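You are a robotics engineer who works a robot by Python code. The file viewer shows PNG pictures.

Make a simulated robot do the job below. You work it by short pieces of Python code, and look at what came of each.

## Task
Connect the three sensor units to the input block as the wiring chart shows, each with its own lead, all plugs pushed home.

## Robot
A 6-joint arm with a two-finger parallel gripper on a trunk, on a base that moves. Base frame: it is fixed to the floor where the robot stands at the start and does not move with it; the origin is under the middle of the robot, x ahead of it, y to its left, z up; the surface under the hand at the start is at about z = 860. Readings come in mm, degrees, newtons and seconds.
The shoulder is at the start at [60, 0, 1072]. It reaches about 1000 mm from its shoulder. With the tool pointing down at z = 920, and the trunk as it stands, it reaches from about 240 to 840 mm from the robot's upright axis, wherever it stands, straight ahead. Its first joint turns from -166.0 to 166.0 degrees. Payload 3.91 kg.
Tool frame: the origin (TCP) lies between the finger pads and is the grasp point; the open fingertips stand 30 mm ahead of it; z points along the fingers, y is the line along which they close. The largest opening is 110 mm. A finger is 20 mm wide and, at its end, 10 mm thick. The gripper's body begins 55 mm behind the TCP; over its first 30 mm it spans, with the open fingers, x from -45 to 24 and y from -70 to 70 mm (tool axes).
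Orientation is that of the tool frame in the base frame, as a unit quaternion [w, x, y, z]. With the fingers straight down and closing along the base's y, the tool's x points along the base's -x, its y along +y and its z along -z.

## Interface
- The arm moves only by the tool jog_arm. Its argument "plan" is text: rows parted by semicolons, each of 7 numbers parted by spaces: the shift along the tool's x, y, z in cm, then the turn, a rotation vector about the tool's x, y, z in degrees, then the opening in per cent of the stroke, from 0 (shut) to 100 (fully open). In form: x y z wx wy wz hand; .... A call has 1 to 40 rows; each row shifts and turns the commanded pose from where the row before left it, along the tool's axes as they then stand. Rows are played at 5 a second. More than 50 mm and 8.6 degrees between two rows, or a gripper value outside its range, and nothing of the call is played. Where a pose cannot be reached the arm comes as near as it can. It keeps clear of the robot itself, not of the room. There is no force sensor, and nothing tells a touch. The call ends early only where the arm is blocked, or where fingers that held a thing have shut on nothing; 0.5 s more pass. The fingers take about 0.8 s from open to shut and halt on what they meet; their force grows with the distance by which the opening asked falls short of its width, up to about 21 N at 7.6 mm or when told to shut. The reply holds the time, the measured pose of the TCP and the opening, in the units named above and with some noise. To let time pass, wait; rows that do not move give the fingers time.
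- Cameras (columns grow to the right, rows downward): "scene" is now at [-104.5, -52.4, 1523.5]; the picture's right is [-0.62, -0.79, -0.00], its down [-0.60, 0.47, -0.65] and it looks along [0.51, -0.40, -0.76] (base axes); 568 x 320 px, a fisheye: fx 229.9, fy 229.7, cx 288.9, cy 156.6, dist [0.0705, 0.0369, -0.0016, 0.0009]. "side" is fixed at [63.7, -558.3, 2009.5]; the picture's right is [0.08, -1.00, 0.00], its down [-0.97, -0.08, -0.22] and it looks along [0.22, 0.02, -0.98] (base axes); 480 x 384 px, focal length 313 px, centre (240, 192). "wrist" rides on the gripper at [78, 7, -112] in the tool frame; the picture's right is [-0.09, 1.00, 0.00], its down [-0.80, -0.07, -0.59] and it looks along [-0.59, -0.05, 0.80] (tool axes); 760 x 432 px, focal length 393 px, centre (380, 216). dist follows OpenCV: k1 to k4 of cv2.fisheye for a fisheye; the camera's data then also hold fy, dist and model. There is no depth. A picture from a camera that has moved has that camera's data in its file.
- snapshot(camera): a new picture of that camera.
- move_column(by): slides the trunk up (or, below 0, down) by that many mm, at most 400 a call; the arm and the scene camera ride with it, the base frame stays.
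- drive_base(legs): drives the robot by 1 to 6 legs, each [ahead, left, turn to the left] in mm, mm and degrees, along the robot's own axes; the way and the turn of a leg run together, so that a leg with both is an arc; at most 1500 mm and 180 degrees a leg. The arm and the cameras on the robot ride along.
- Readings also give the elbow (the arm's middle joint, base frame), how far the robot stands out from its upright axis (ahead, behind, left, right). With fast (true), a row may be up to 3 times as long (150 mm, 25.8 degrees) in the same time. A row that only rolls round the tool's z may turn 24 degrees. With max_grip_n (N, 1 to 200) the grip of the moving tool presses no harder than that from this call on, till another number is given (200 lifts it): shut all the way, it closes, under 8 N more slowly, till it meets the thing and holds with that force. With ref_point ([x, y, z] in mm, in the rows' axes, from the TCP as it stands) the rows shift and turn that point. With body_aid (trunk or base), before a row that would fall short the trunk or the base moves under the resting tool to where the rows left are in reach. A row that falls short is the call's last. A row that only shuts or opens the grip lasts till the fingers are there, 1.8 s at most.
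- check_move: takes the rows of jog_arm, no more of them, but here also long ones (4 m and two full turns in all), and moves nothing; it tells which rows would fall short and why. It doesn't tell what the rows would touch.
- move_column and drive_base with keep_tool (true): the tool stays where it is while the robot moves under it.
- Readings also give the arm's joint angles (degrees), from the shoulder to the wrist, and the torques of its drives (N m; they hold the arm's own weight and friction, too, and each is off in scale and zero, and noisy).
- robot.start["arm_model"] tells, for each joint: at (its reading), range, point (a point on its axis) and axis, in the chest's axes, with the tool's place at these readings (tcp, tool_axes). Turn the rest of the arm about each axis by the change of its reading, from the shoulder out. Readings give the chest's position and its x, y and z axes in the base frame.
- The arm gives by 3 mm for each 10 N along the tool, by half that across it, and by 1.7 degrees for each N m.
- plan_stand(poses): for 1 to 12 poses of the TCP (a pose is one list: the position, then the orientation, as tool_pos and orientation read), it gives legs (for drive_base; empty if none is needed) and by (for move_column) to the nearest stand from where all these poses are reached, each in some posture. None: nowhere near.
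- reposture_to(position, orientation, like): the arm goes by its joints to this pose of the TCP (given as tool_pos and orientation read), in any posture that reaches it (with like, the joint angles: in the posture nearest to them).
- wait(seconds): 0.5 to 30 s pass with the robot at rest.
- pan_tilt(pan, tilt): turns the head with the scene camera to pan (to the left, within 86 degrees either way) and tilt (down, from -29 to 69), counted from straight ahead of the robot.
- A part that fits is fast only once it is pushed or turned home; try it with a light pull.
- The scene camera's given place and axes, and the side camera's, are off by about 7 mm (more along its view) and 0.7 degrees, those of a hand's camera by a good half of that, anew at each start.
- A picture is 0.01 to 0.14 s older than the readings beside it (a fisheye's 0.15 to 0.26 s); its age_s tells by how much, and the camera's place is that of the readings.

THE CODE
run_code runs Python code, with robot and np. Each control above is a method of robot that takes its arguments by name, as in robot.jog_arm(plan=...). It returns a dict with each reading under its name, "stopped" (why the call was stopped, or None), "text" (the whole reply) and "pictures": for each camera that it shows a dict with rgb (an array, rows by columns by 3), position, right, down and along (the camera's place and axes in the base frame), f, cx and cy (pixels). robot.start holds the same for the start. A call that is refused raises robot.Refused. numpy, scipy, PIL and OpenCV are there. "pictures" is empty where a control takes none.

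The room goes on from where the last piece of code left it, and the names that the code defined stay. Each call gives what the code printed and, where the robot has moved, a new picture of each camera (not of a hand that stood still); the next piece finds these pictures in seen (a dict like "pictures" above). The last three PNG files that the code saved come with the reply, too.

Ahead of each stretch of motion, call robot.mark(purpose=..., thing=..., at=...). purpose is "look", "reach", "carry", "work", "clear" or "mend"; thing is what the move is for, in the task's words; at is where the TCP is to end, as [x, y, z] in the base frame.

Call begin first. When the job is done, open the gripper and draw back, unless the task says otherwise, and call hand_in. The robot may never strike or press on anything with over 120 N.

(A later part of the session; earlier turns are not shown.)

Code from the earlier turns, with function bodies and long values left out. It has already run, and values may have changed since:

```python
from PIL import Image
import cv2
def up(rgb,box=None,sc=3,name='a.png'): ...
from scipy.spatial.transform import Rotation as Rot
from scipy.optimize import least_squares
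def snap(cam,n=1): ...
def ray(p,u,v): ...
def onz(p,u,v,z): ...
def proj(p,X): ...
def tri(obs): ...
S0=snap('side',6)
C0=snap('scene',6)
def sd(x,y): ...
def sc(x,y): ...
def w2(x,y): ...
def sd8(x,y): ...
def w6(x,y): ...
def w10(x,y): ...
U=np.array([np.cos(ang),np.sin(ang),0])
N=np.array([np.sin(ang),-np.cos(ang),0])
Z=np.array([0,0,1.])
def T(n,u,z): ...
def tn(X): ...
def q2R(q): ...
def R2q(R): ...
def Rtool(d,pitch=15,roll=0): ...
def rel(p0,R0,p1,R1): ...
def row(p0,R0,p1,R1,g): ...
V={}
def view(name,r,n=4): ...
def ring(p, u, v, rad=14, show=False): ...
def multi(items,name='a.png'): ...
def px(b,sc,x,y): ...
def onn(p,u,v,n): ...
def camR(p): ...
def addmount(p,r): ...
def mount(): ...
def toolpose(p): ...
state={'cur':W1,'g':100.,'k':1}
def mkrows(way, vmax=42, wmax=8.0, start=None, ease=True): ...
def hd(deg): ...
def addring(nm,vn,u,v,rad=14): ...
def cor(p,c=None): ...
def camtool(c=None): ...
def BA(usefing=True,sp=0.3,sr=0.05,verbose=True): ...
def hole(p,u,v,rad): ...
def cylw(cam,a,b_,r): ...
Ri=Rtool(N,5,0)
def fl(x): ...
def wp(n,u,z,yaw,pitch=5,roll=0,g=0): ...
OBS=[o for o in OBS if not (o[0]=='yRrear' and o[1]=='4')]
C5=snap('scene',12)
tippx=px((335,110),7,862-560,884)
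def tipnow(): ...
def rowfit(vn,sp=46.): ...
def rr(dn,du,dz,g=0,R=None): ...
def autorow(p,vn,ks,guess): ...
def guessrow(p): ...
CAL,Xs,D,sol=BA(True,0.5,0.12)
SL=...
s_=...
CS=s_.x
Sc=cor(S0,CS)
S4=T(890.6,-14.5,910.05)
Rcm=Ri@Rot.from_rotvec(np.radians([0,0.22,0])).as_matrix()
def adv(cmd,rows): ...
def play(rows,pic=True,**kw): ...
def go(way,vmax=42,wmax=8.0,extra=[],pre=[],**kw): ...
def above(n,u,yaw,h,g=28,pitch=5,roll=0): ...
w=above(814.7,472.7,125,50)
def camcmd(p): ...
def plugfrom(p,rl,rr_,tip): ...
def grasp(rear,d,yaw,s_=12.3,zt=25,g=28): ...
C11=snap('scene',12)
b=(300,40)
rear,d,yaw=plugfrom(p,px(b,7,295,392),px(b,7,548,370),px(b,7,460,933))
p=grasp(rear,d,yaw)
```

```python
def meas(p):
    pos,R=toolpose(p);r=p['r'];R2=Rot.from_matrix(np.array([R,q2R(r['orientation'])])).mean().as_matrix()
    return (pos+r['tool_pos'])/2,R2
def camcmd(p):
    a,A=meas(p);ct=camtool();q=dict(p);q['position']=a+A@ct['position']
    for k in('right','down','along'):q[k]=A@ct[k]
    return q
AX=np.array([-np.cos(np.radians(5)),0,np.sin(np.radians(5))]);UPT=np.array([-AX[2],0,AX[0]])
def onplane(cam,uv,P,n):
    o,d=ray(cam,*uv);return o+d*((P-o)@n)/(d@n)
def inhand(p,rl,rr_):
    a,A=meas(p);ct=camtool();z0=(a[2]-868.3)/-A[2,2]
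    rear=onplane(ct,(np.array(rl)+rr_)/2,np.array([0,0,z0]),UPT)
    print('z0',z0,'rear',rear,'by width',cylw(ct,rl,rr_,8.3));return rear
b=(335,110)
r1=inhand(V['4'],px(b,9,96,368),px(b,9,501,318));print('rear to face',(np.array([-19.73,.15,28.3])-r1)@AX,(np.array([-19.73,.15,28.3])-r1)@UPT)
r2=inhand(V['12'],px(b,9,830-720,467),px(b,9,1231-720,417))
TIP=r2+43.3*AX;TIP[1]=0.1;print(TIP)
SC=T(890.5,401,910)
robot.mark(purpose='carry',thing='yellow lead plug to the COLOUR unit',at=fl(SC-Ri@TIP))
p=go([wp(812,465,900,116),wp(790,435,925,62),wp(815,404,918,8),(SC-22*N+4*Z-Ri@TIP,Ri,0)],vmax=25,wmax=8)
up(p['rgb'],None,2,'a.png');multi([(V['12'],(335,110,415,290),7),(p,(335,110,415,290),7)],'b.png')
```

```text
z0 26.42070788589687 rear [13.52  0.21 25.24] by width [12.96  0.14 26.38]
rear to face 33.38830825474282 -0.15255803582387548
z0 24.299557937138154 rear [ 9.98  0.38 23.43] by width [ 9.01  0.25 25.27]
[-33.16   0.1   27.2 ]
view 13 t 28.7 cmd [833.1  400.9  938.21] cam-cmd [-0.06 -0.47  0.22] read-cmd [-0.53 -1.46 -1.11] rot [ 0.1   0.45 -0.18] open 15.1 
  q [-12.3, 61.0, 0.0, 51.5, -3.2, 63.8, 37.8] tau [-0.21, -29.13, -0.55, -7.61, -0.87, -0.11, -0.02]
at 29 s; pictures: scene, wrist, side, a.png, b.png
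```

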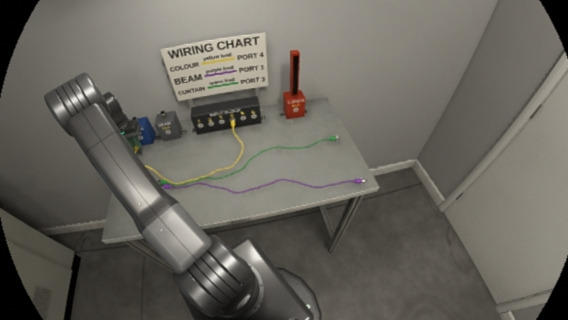

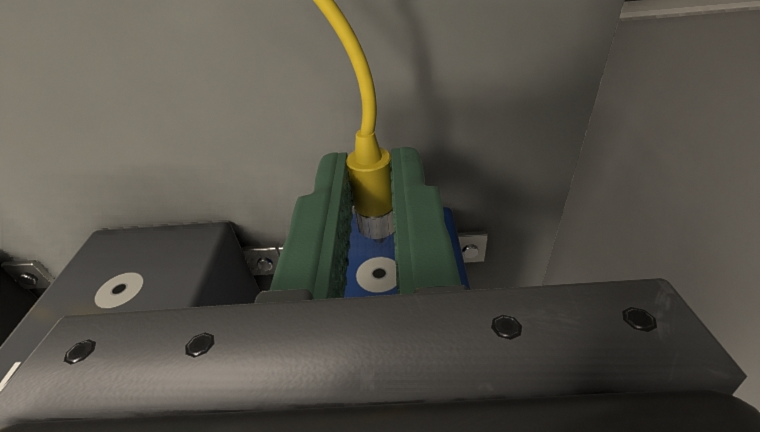

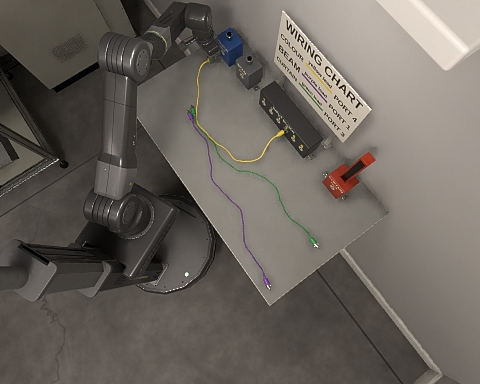

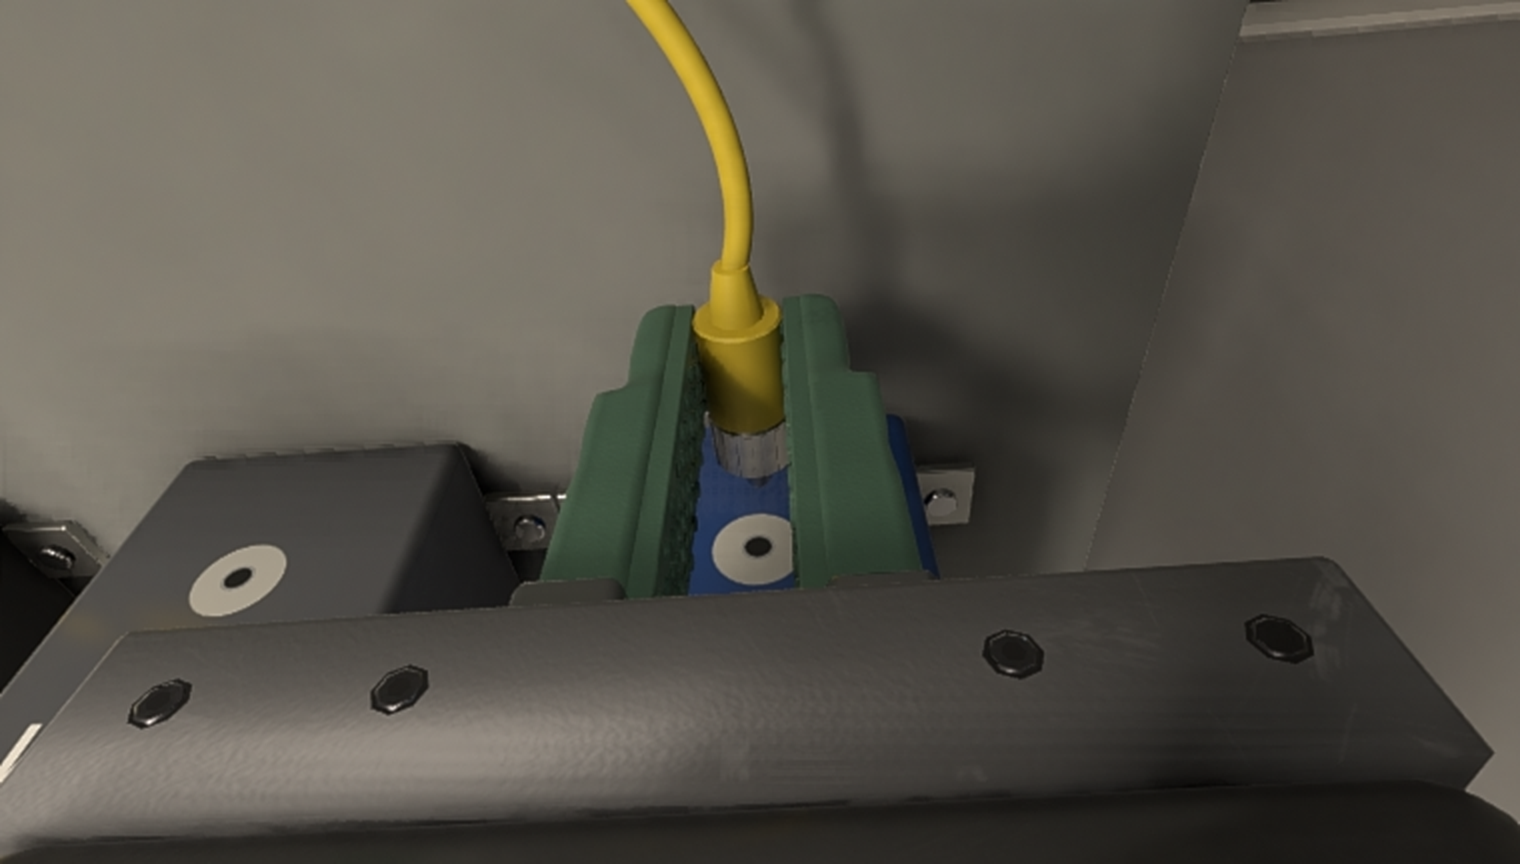

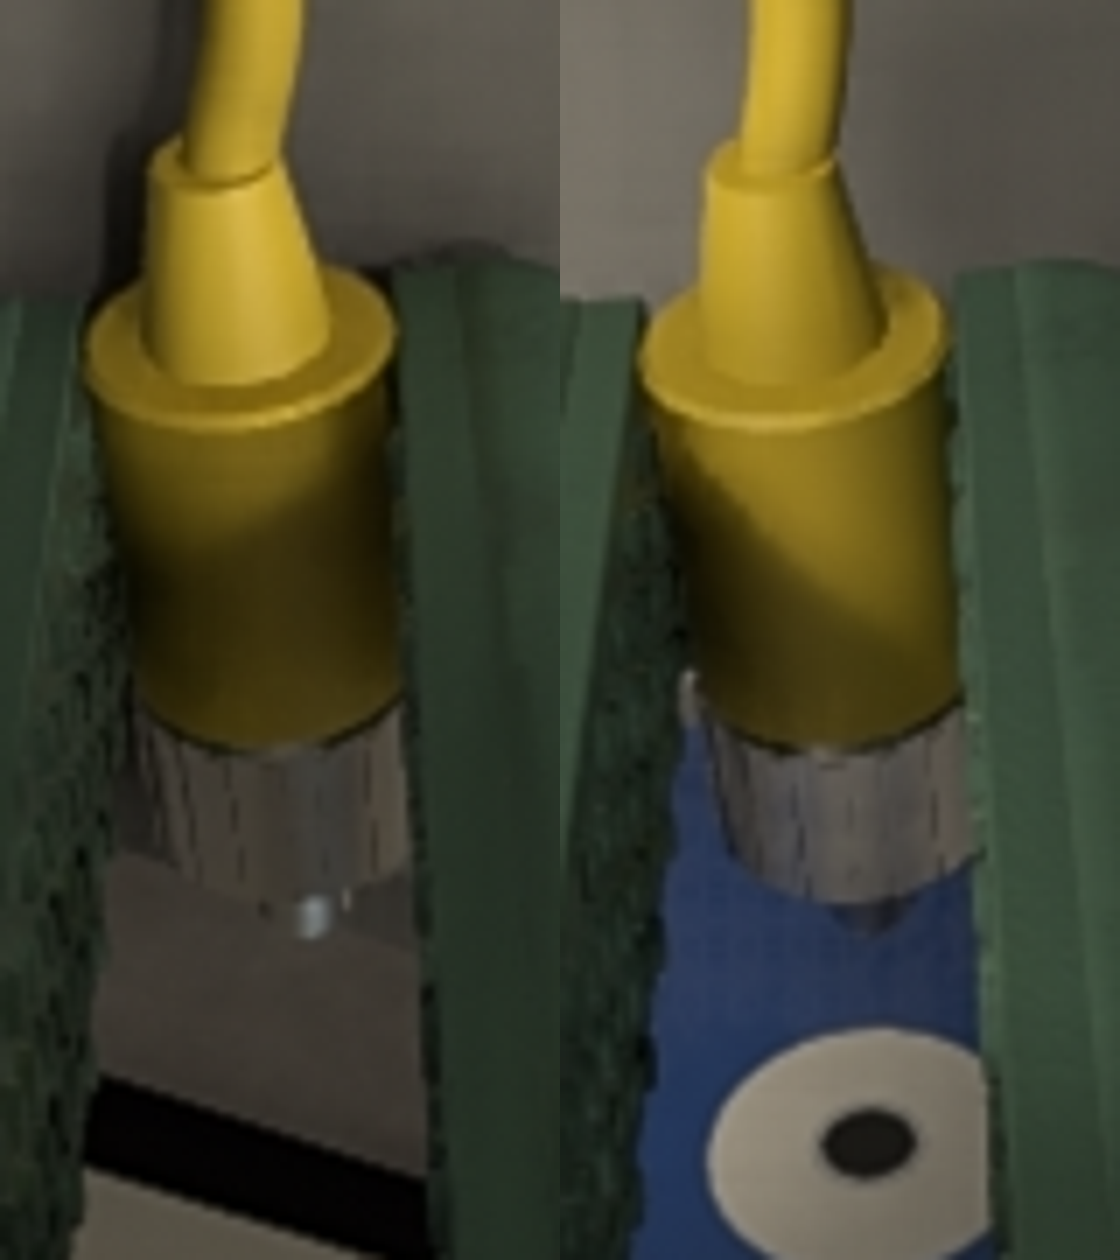

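```python
p=V['13'];c=camcmd(p)
for nm,u,v in [('COL',379,273),('BEAM',119,289)]:
    h=hole(p,u,v,12);OBS.append((nm,'13',h));print(nm,h,tn(onz(c,*h,910.05)),tn(onn(c,*h,890.6)))
    _,_,c_=ring(p,u,v,30);q=np.array([tn(onn(c,*e,890.6)) for e in c_]);print(q.min(0),q.max(0),q.max(0)-q.min(0))
print('tip px',proj(camtool(),TIP),px((335,110),7,870-560,938),'before',proj(camtool(),[-30.2,-.1,29.3]),tippx)
print('bottom edge',tn(onn(c,100,231,890.6)),tn(onn(c,220,222.5,890.6)),tn(onn(c,446,207.5,890.6)),'block',tn(onn(camcmd(V['5']),185,213.5,890.6)),tn(onn(camcmd(V['5']),665,180,890.6)))
```

```text
COL [379.22 273.48] [891.8  398.47 910.05] [890.6  398.56 911.1 ]
[890.6  387.32 900.13] [890.6  406.74 922.38] [ 0.   19.41 22.25]
BEAM [119.   289.07] [891.77 268.71 910.05] [890.6  269.86 911.08]
[890.6  259.09 900.45] [890.6  281.21 922.52] [ 0.   22.12 22.07]
tip px [378.57 242.89] [379.29 244.  ] before [377.53 234.64] [378.14 236.29]
bottom edge [890.6  235.15 865.65] [890.6  306.7  865.24] [890.6  436.59 865.37] block [ 890.6  -127.44  863.73] [890.6  143.24 864.76]
at 29 s; pictures: none, as the robot has not moved
```

```python
SC=T(891.4,398.5,910.3)
def mouth(S,gap=3.0):
    a,A=meas(state['cur']);off=a-state['cmd'][0]
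    return go([(S-gap*N-Ri@TIP-0.3*off,Ri,0)],vmax=10)
p=mouth(SC)
a,A=meas(p);print(tn(a+A@TIP-SC))
multi([(V['6'],(335,190,415,290),9),(p,(335,190,415,290),9)],'a.png')
```

```text
view 14 t 29.7 cmd [853.09 398.69 934.64] cam-cmd [-1.68 -0.17 -1.06] read-cmd [-0.21 -0.45 -0.64] rot [ 0.06  0.43 -0.15] open 15.1 
  q [-11.2, 63.3, 0.0, 47.2, -3.0, 65.7, 36.5] tau [0.24, -29.1, -0.56, -8.09, -0.86, 0.01, 0.0]
[-4.04  0.06 -0.99]
at 30 s; pictures: scene, wrist, side, a.png
```

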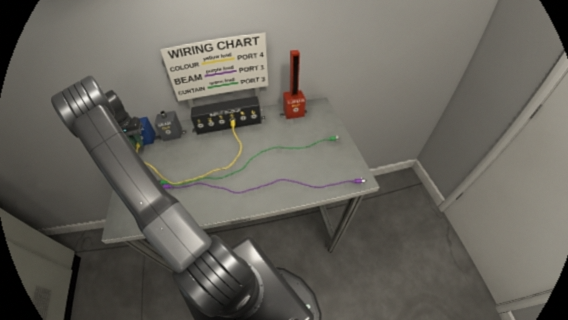

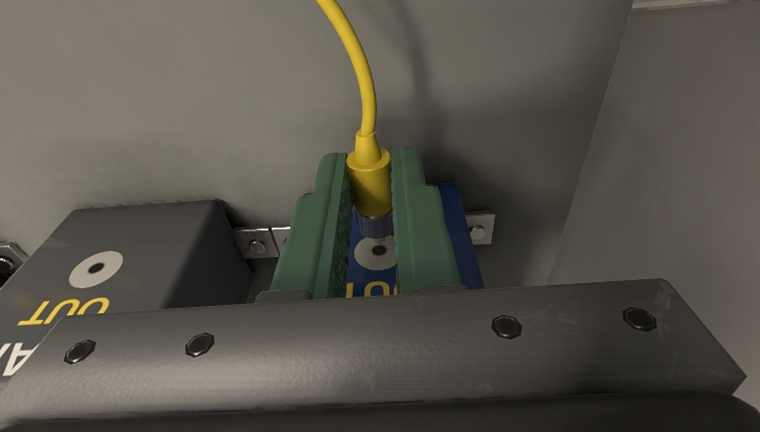

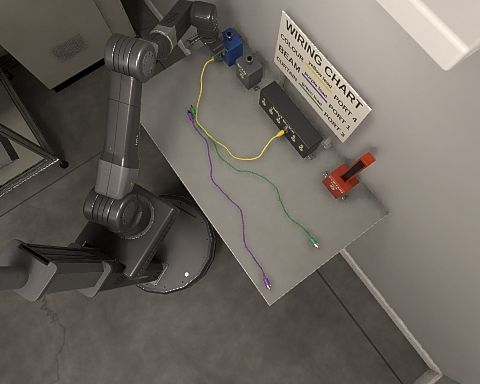

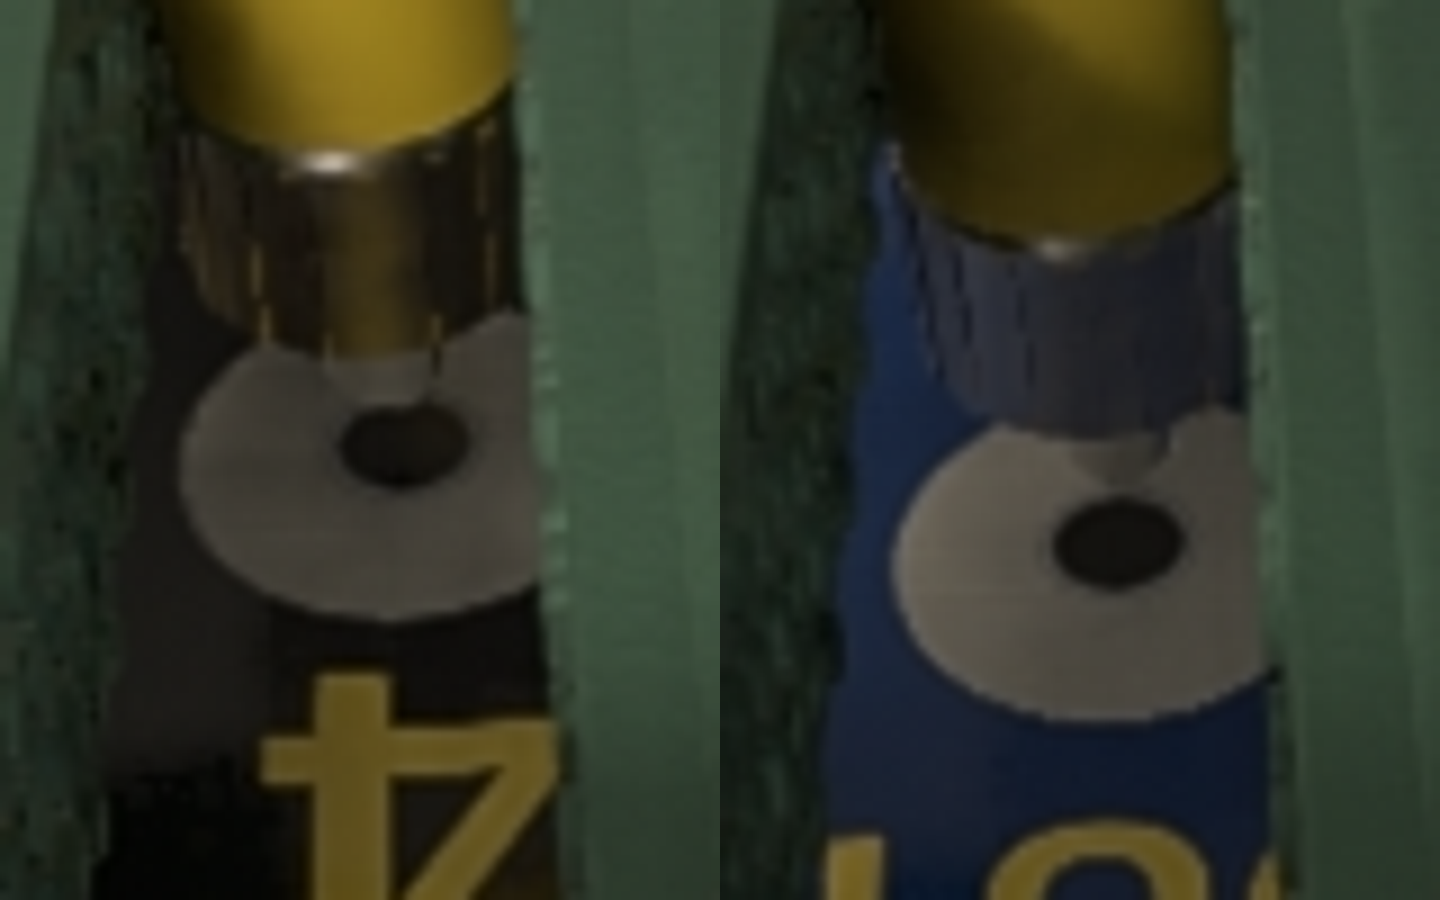

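```python
def offs(p,h,S):
    ct=camtool();a,A=meas(p);a2,A2=p['cmd']
    prior=0.65*A.T@(S-a)+0.35*A2.T@(S-a2);o,d=ray(ct,*h);x=o+d*((prior-o)@d)
    for nm,y in (('prior',prior),('fused',x)): print(nm,'gap %.2f left %.2f up %.2f'%((y-TIP)@AX,(y-TIP)[1],(y-TIP)@UPT))
    return (x-TIP)@AX,(x-TIP)[1],(x-TIP)@UPT
h=hole(p,379.2,250.3,10);print(h);OBS.append(('COL','14',h));OBS.append(('BEAM','14',hole(p,96,268.5,12)))
TIP[1]=0.25
o_=offs(p,h,SC)
c=camcmd(p);print(tn(onz(c,*h,910.05)),tn(onz(c,*OBS[-1][2],910.05)))
```

```text
[379.38 250.39]
prior gap 3.64 left -0.30 up 0.61
fused gap 3.79 left -0.11 up 0.76
[891.15 398.62 910.05] [891.03 269.11 910.05]
at 30 s; pictures: none, as the robot has not moved
```

```python
def force(p):
    t=p['r']['joint torques'];return t
def insert(S,gap,left,upw,thing):
    robot.mark(purpose='work',thing=thing,at=fl(S+10*N-Ri@TIP))
    t0=np.array(state['cur']['r']['joint torques'])
    p=play([rr(gap-1.5,left,upw),rr(2.5,0,0),rr(2.5,0,0)],pic=False)
    dt=np.array(p['r']['joint torques'])-t0;f=np.hypot(dt[4],dt[5])/0.23;print('force',f)
    if f>4: return p
    p=play([rr(3.5,0,0),rr(4,0,0),rr(4,0,0),rr(2.5,0,0)])
    dt=np.array(p['r']['joint torques'])-t0;print('force',np.hypot(dt[4],dt[5])/0.23)
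    a,A=meas(p);print('tip in',tn(a+A@TIP-S))
    return p
p=insert(SC,3.8,-0.1,0.55,'yellow lead plug into the COLOUR unit')
multi([(V['9'],(335,110,425,300),7),(p,(335,110,425,300),7)],'a.png')
```

```text
view 15 t 30.6 cmd [860.39 398.59 935.19] cam-cmd [-1.32 -0.63  0.49] read-cmd [-1.48 -0.38 -0.89] rot [ 0.12  0.58 -0.25] open 15.1 
  q [-10.9, 64.1, 0.0, 45.3, -2.9, 67.0, 36.1] tau [0.38, -29.48, -0.55, -9.34, -1.12, -0.55, 0.03]
force 2.6844085287709794
view 16 t 31.6 cmd [874.39 398.59 935.19] cam-cmd [-7.54 -0.88 -0.1 ] read-cmd [-7.21 -1.02 -0.69] rot [0.2  1.14 0.03] open 15.1 
  q [-10.3, 65.7, 0.0, 42.1, -2.6, 68.9, 35.5] tau [4.43, -31.43, -0.66, -14.62, -2.55, -4.34, -0.13]
force 20.290238091622893
tip in [10.57 -0.66 -0.35]
at 32 s; pictures: scene, wrist, side, a.png
```

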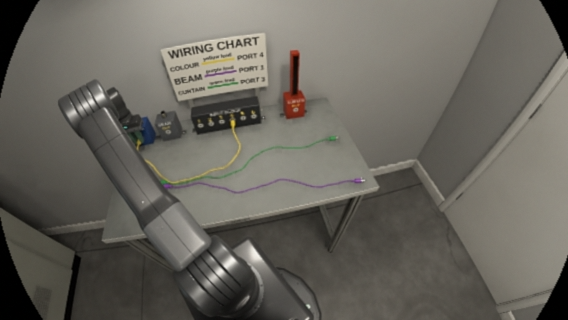

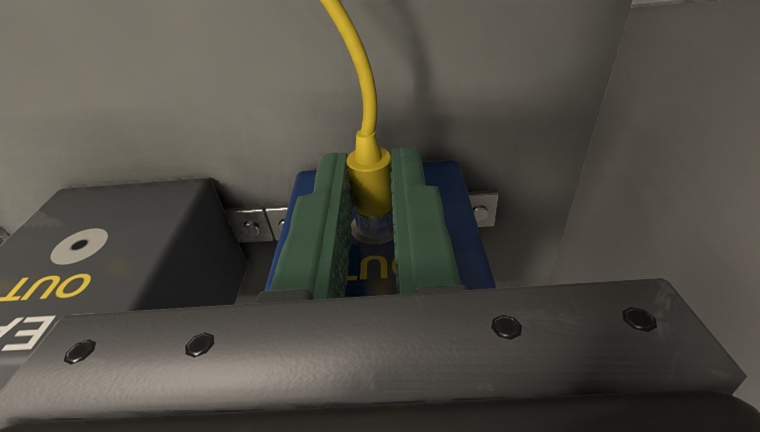

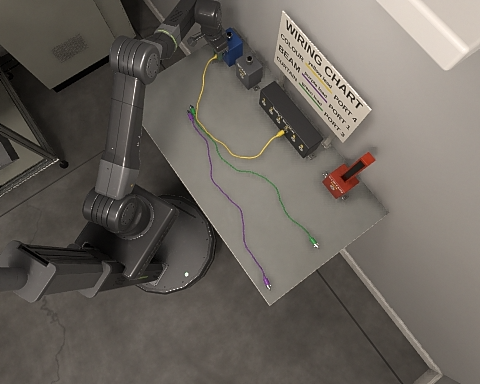

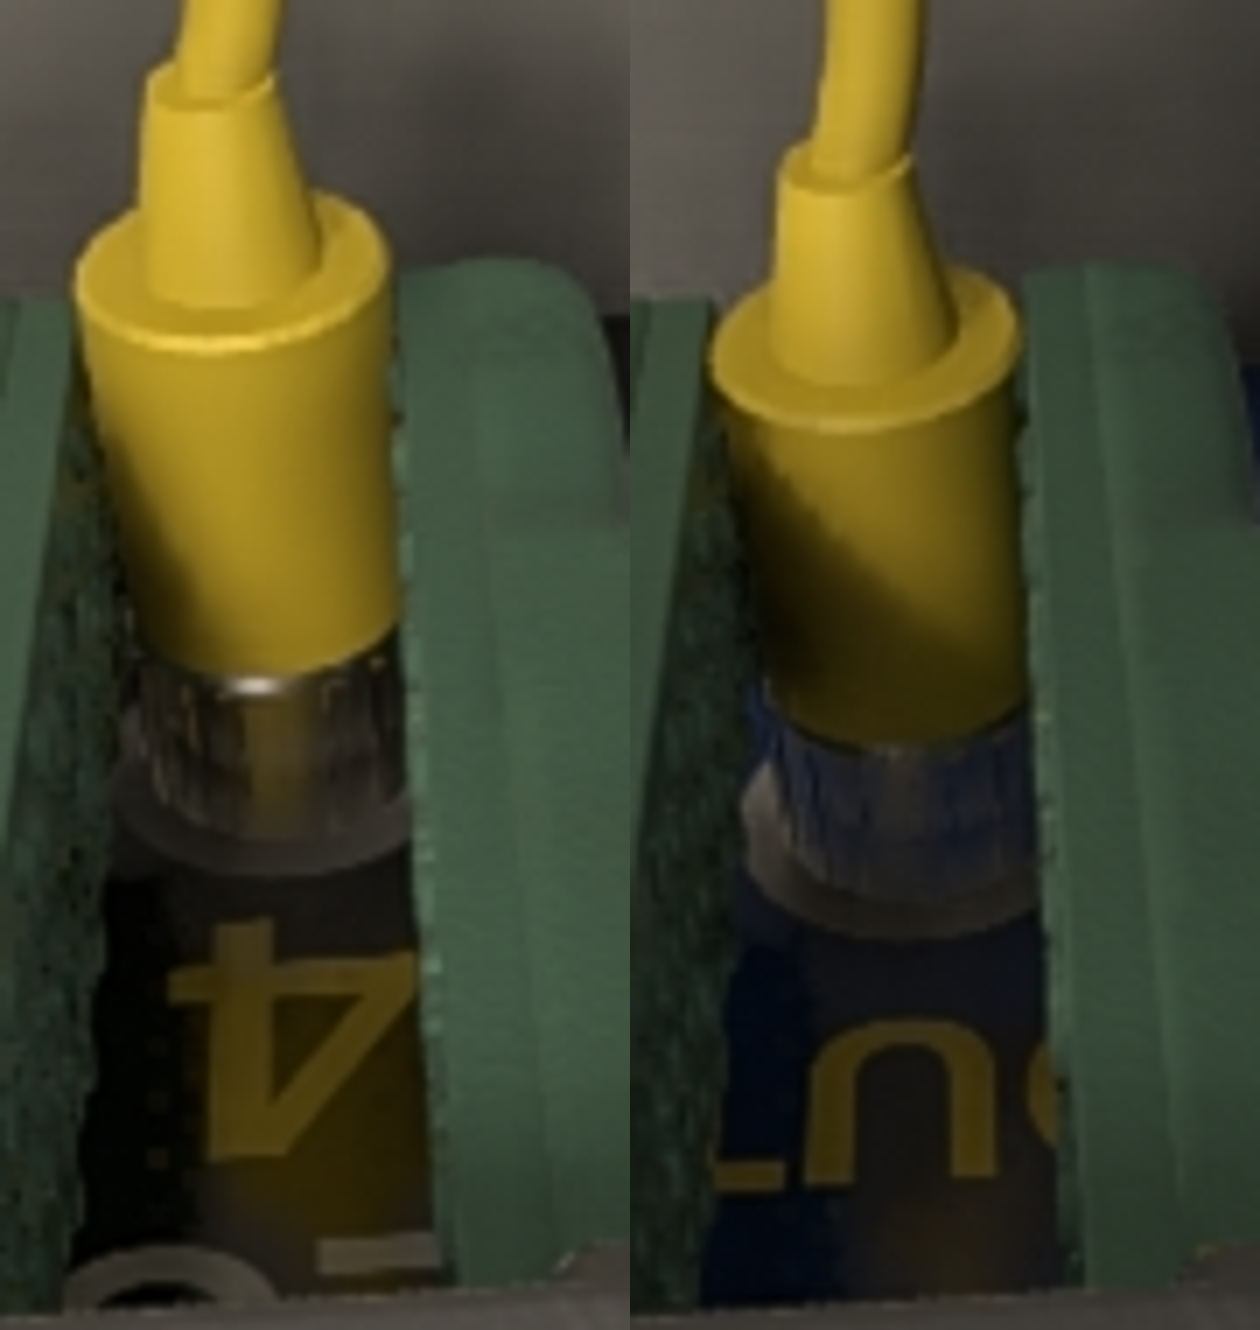

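```python
def pull():
    prev=state['cur'];p=play([rr(-5,0,0),rr(-3,0,0),rr(-1.7,0,0)])
    multi([(prev,(335,110,425,300),7),(p,(335,110,425,300),7)],'a.png');return p
p=pull()
S=snap('side',8);C=snap('scene',8)
multi([(S,(170,85,230,155),14),(C,(150,165,200,205),12)],'b.png')
up(S['rgb'],(170,20,400,310),4.5,'c.png')
```

```text
view 17 t 32.4 cmd [864.69 398.59 935.19] cam-cmd [ 2.83  0.34 -0.09] read-cmd [ 2.08 -1.2  -1.19] rot [-0.25 -0.08 -0.09] open 15.1 
  q [-10.6, 64.7, 0.0, 44.2, -3.0, 66.7, 35.8] tau [-0.87, -29.15, -0.66, -7.34, -0.57, 0.46, 0.04]
at 32 s; pictures: scene, wrist, side, a.png, b.png, c.png
```

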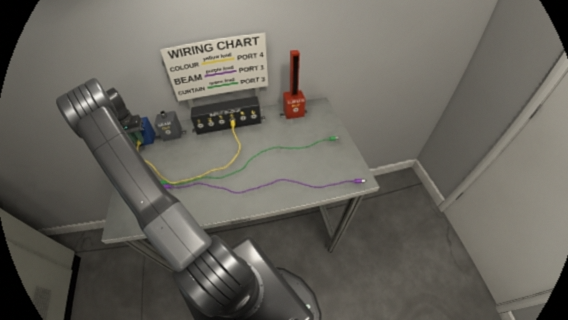

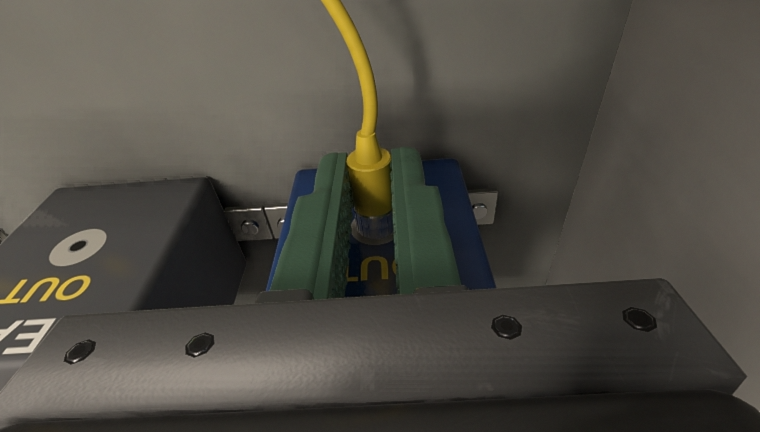

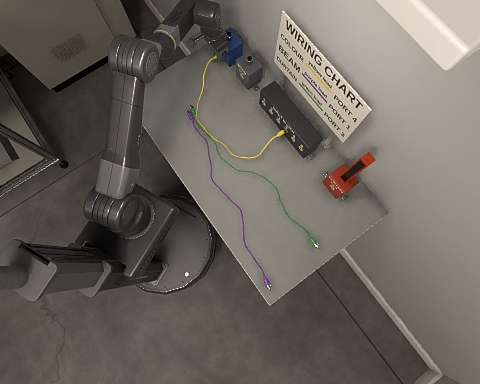

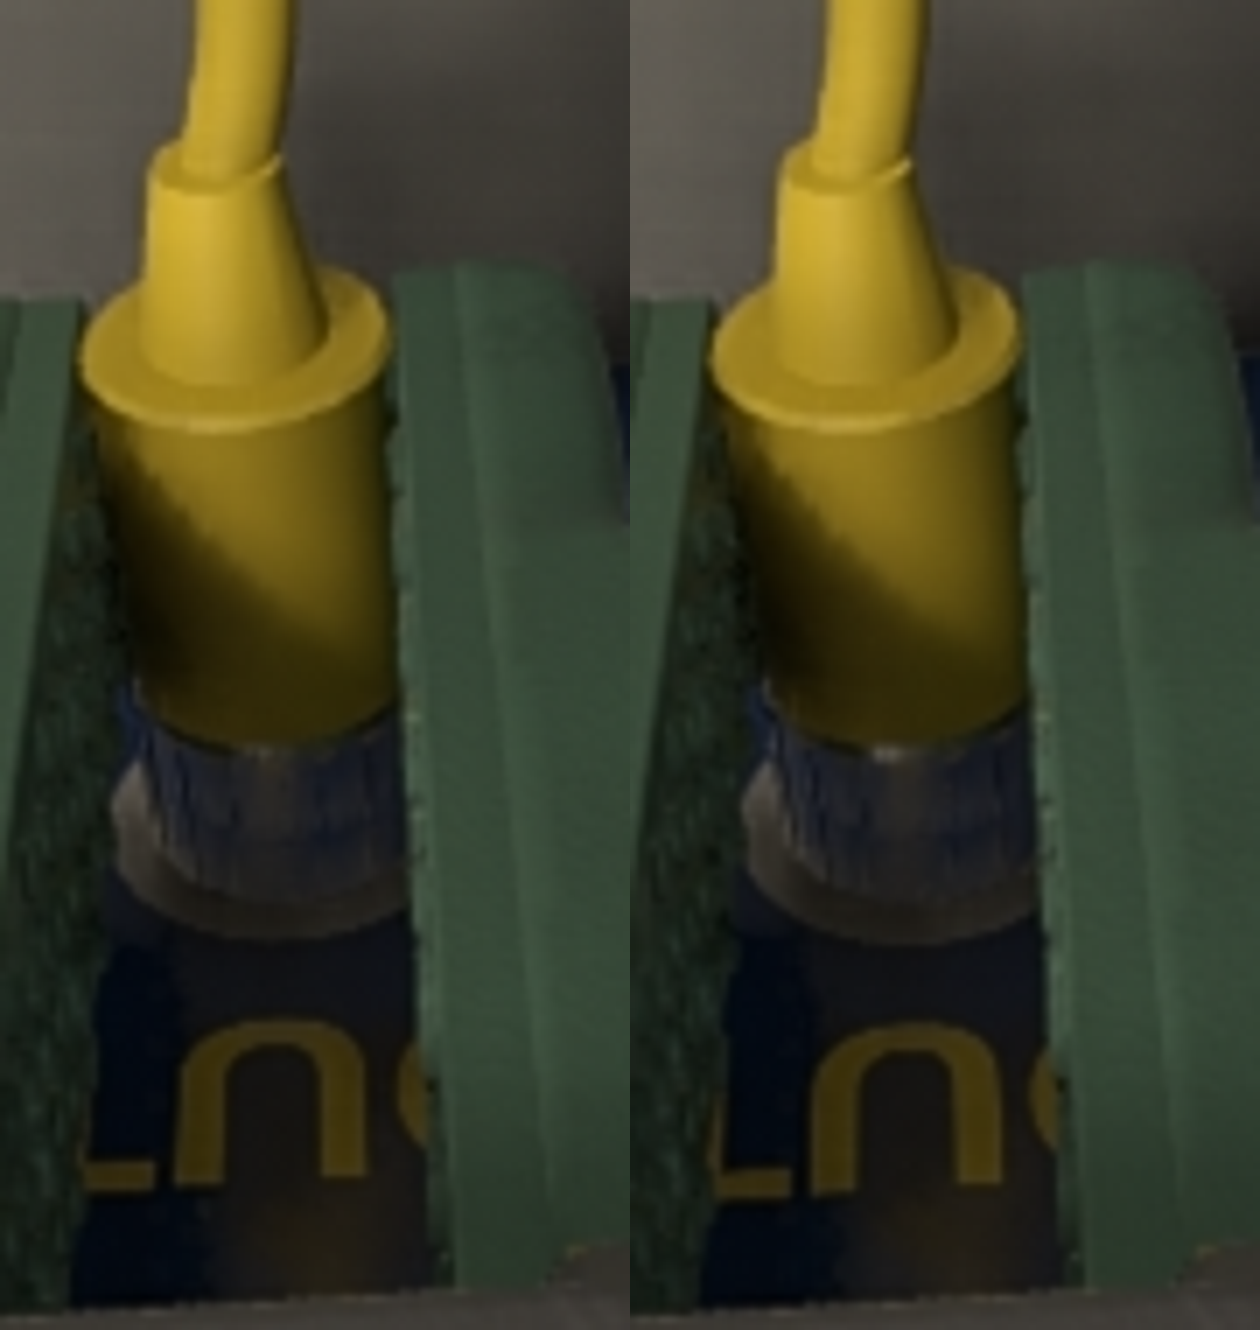

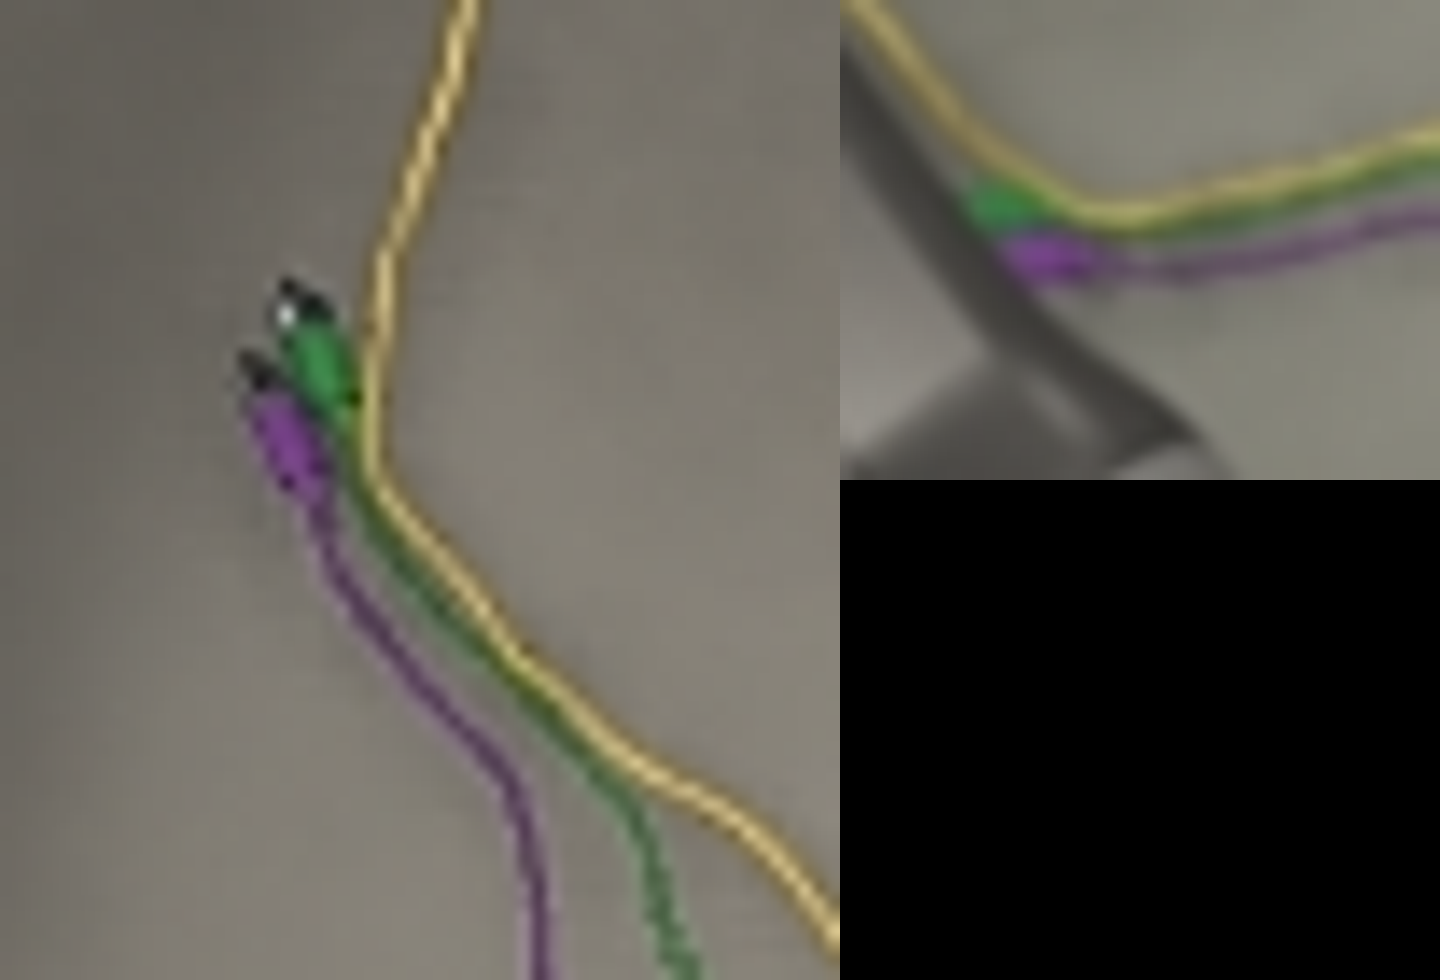

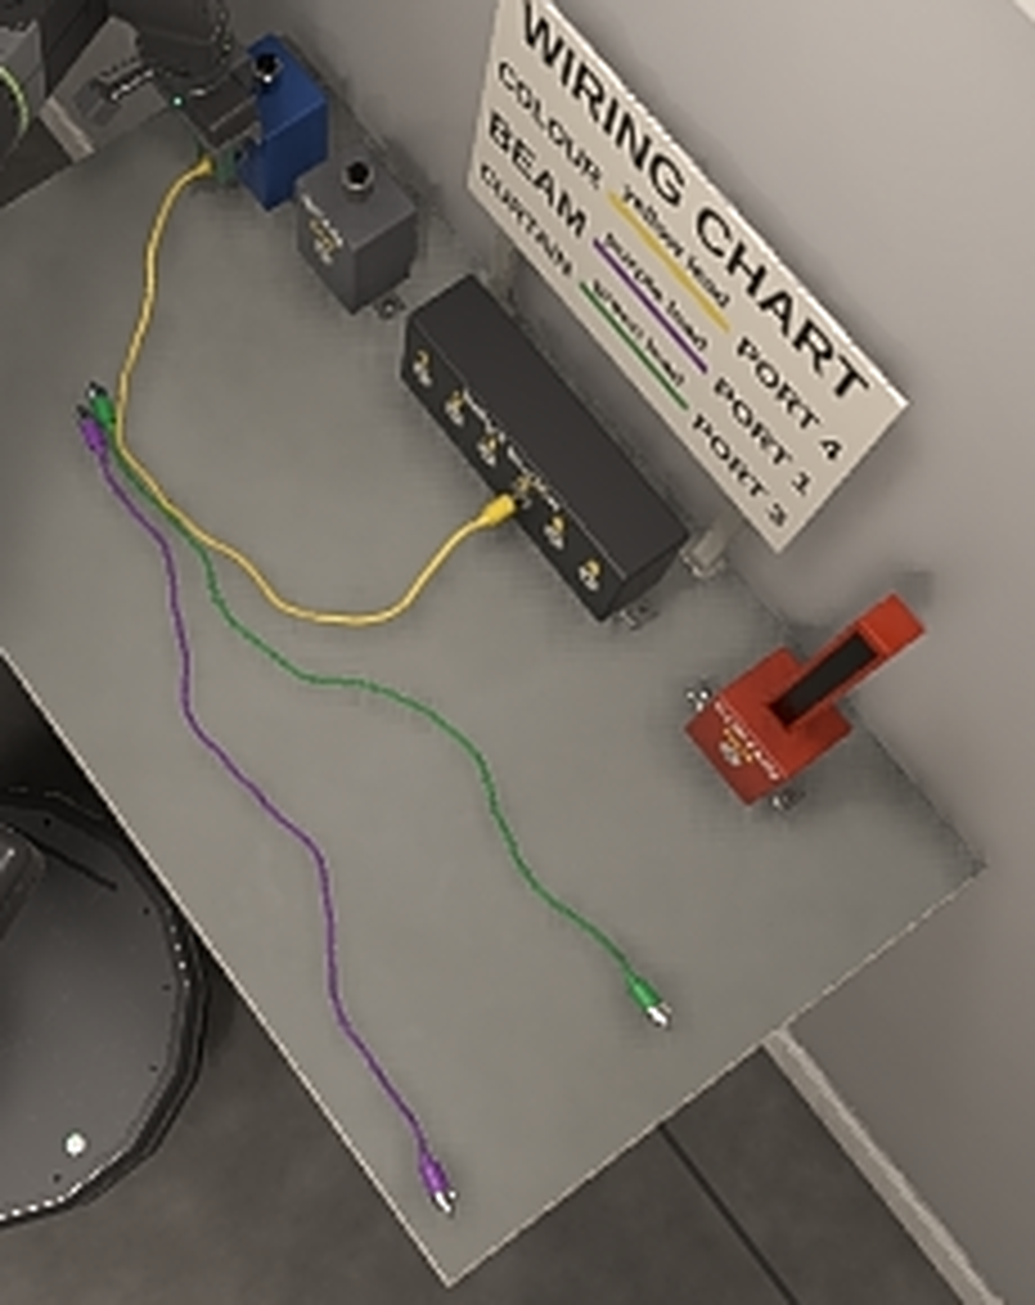

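```python
for nm,x,y in [('gtip',288,283),('g',322,362),('gboot',348,430),('ptip',243,352),('p',283,440),('pboot',316,505)]: print(nm,tn(onz(Sc,*px((170,85),14,x,y),868)))
gq=tn(onz(Sc,*px((170,85),14,322,362),868))
w=above(gq[0],gq[1]+5,76,45,g=22)
robot.mark(purpose='reach',thing='green lead, left plug',at=fl(above(gq[0],gq[1],76,0)[0]))
p=go([wp(857,398,948,0,g=28),wp(770,350,960,35,g=25),w],vmax=40,wmax=8.3,pre=[rr(1,0,0,28)])
up(p['rgb'],(270,0,490,230),6,'a.png')
```

```text
gtip [661.69 303.4  868.  ]
g [655.87 277.2  868.  ]
gboot [650.15 255.37 868.  ]
ptip [639.28 292.94 868.  ]
p [633.43 263.58 868.  ]
pboot [629.93 241.5  868.  ]
view 18 t 35.6 cmd [654.39 276.28 937.73] cam-cmd [-0.01  0.74 -1.08] read-cmd [-0.22 -0.78 -0.53] rot [-0.06  0.25 -0.19] open 24.0 
  q [-10.5, 39.7, 0.0, 95.1, 4.8, 41.7, -44.9] tau [0.19, -19.1, -0.62, -5.46, -0.62, 0.06, 0.05]
at 36 s; pictures: scene, wrist, side, a.png
```

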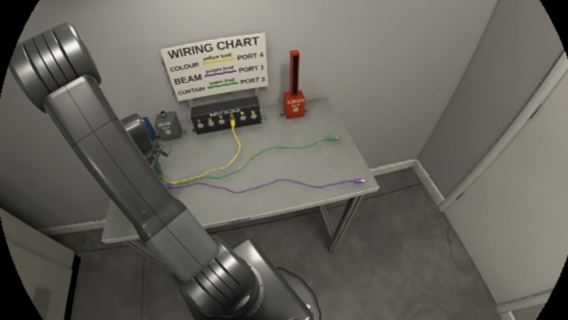

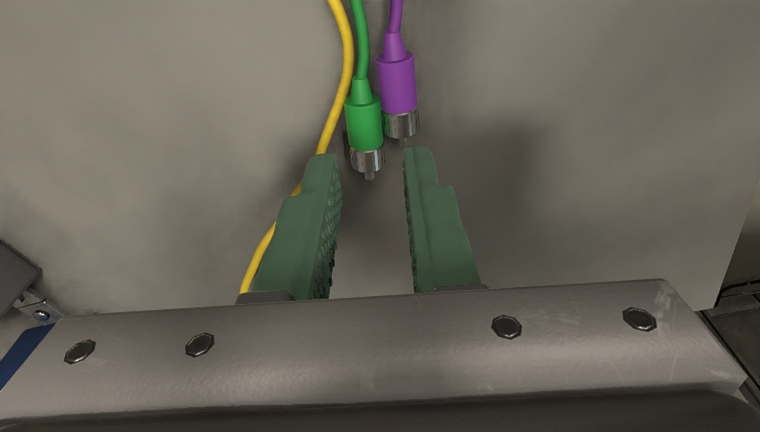

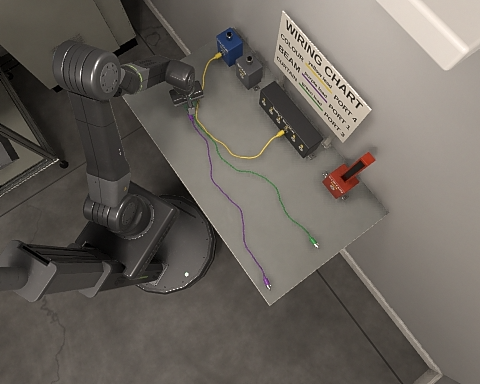

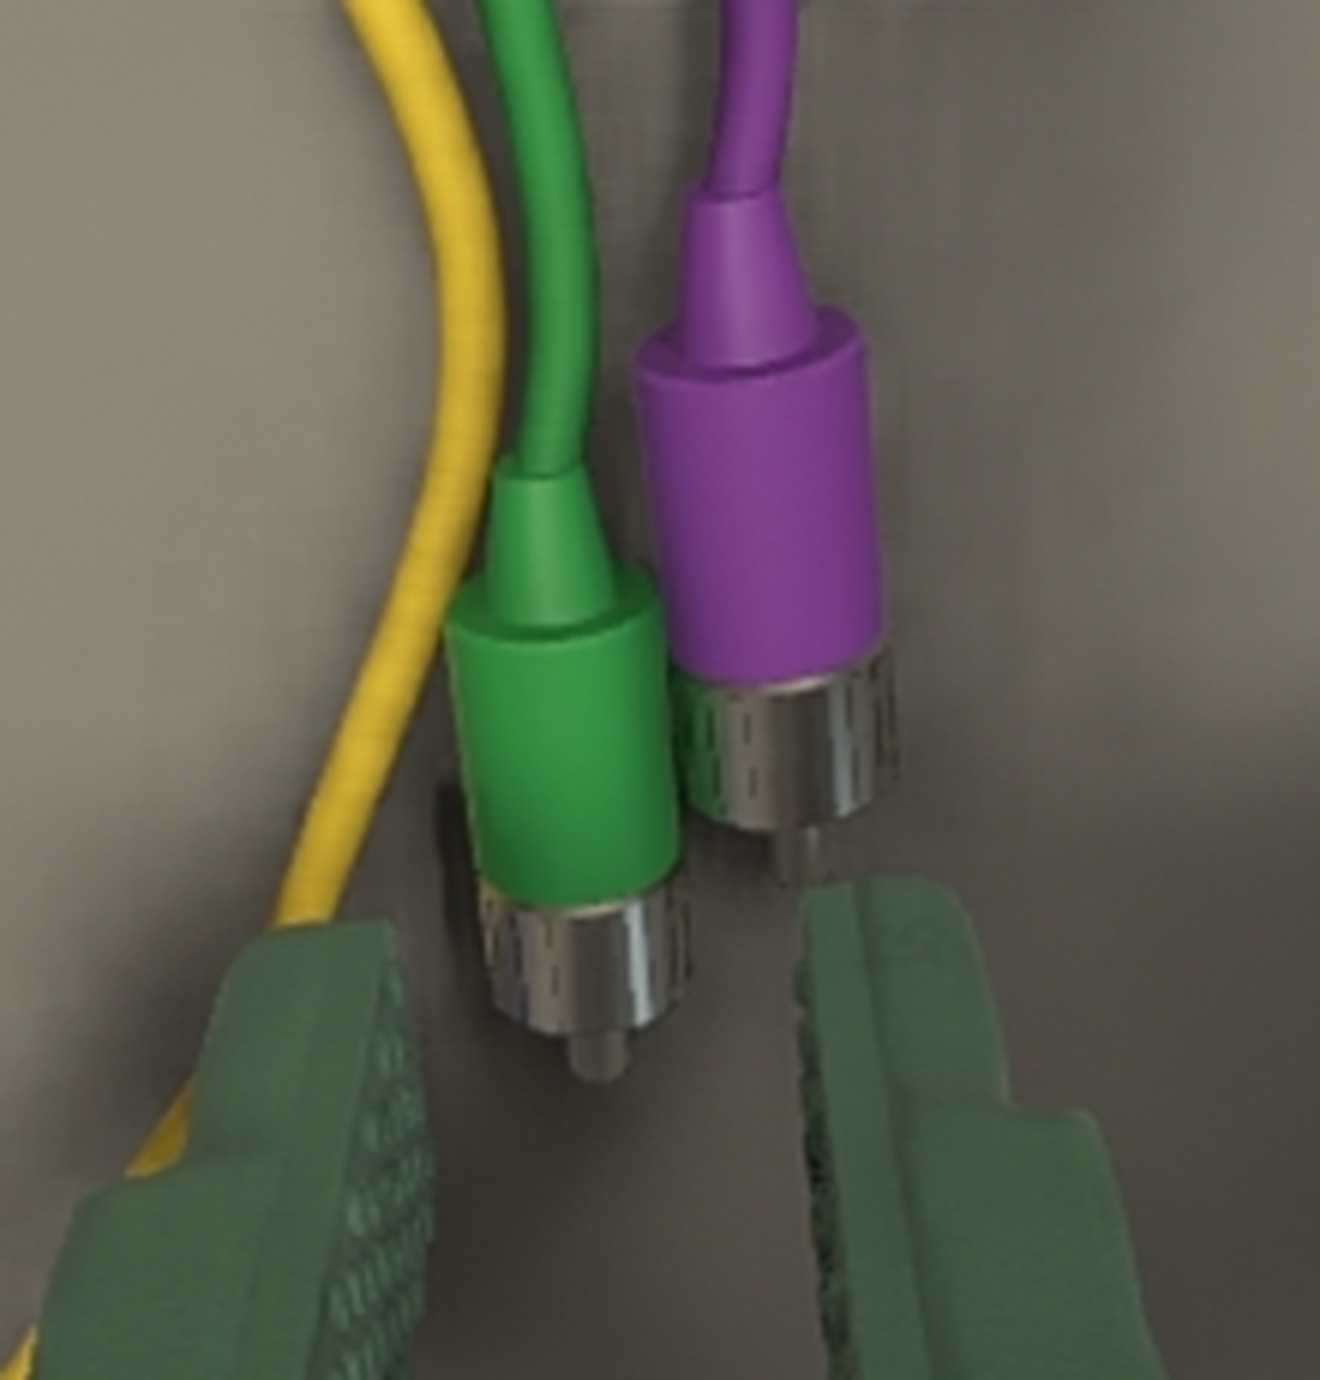

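```python
b=(270,0);p=V['18']
rear,d,yaw=plugfrom(p,px(b,6,444,617),px(b,6,665,592),px(b,6,600,1084))
prear,pd,pyaw=plugfrom(p,px(b,6,635,362),px(b,6,865,330),px(b,6,797,884))
e=np.cross(Z,d);c=camcmd(p)
def st(x): return np.array([(x-rear)@d,(x-rear)@e])
print('purple',st(prear),st(prear+33.4*pd),st(prear+43.4*pd))
for x,y in [(470,350),(440,550),(385,700),(305,920),(160,1160),(10,1360)]: print('yellow',st(onz(c,*px(b,6,x,y),863)),st(onz(c,*px(b,6,x,y),870)))
# chart digits: rectified average of all pictures of the chart
def rect(cam,n0,us,zs):
    G=np.array([[T(n0,u,z) for u in us] for z in zs]);uv=proj(cam,G)-0.5
    return cv2.remap(cam['rgb'].mean(2).astype(np.float32),uv[...,0].astype(np.float32),uv[...,1].astype(np.float32),cv2.INTER_CUBIC)
us=np.arange(-50,-205,-0.4);zs=np.arange(1160,970,-0.4)
ims=[rect(k,1000,us,zs) for k in (cor(S0,CS),C0,C5,C11,C)]
ims=[(i-i.mean())/i.std() for i in ims];al=[ims[0]]
for i in ims[1:]:
    sh,_=cv2.phaseCorrelate(cv2.GaussianBlur(ims[0],(0,0),3),cv2.GaussianBlur(i,(0,0),3))
    al.append(i)
Image.fromarray(np.clip(np.hstack(al[:4])*50+150,0,255).astype(np.uint8)).save('a.png')
```

```text
rear [654.46 265.63 868.1 ] by width [654.48 265.71 867.93] len 43.917909402254736 yaw 74.9294665977966
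rear [635.08 252.27 868.1 ] by width [635.46 254.18 862.47] len 43.17099898839774 yaw 77.95608262659303
purple [-17.94  15.23] [15.41 17.  ] [25.4  17.52]
yellow [-17.21  -4.62] [-19.57  -4.01]
yellow [-2.6  -8.56] [-5.56 -7.79]
yellow [  9.33 -14.38] [  5.89 -13.37]
yellow [ 28.89 -23.86] [ 24.65 -22.47]
yellow [ 53.25 -41.1 ] [ 48.02 -39.01]
yellow [ 76.62 -60.63] [ 70.44 -57.75]
at 36 s; pictures: a.png
```

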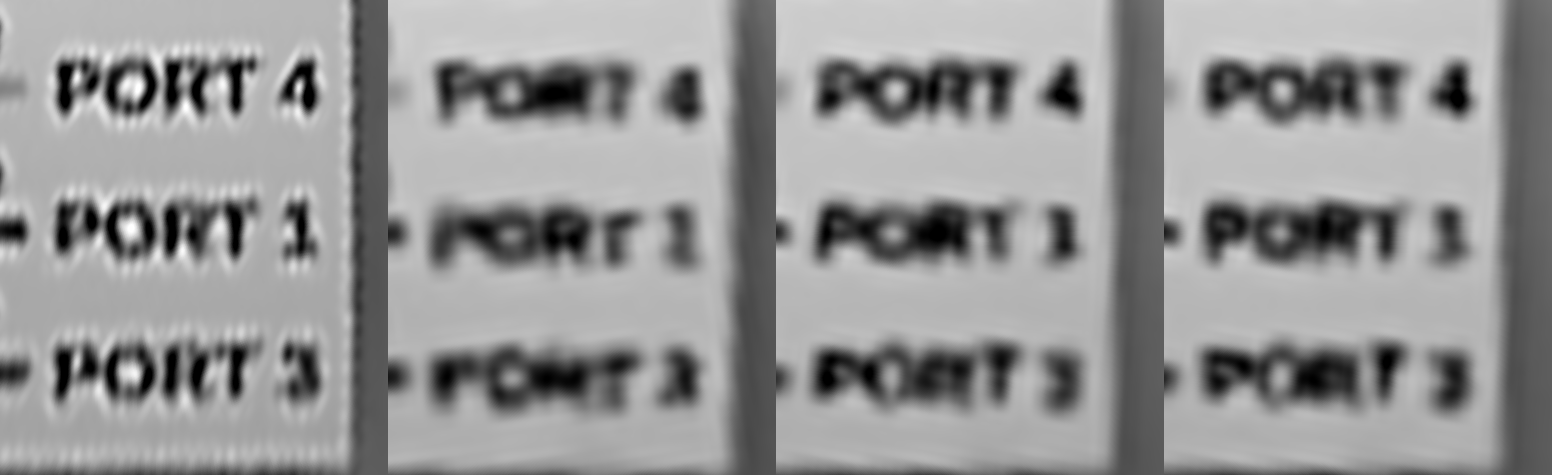

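```python
R=Rtool(hd(yaw),5)
def at(s_,t_,h,g=22): return (rear+s_*d+t_*e+h*Z-R[:,2]*25.2,R,g)
p=go([at(42,1.5,16),at(42,1.5,1),at(34,1.5,0),at(12.8,0.5,0)],vmax=12)
up(p['rgb'],(270,30,490,270),5.5,'a.png')
```

```text
view 19 t 37.7 cmd [656.73 276.   893.2 ] cam-cmd [-1.41 -0.17  0.2 ] read-cmd [-2.18 -0.82 -0.8 ] rot [-0.19 -0.16 -0.18] open 24.0 
  q [-10.3, 44.9, 0.0, 95.7, 6.0, 35.7, -45.3] tau [0.17, -20.69, -0.64, -4.29, -0.59, 0.01, 0.03]
at 38 s; pictures: scene, wrist, side, a.png
```

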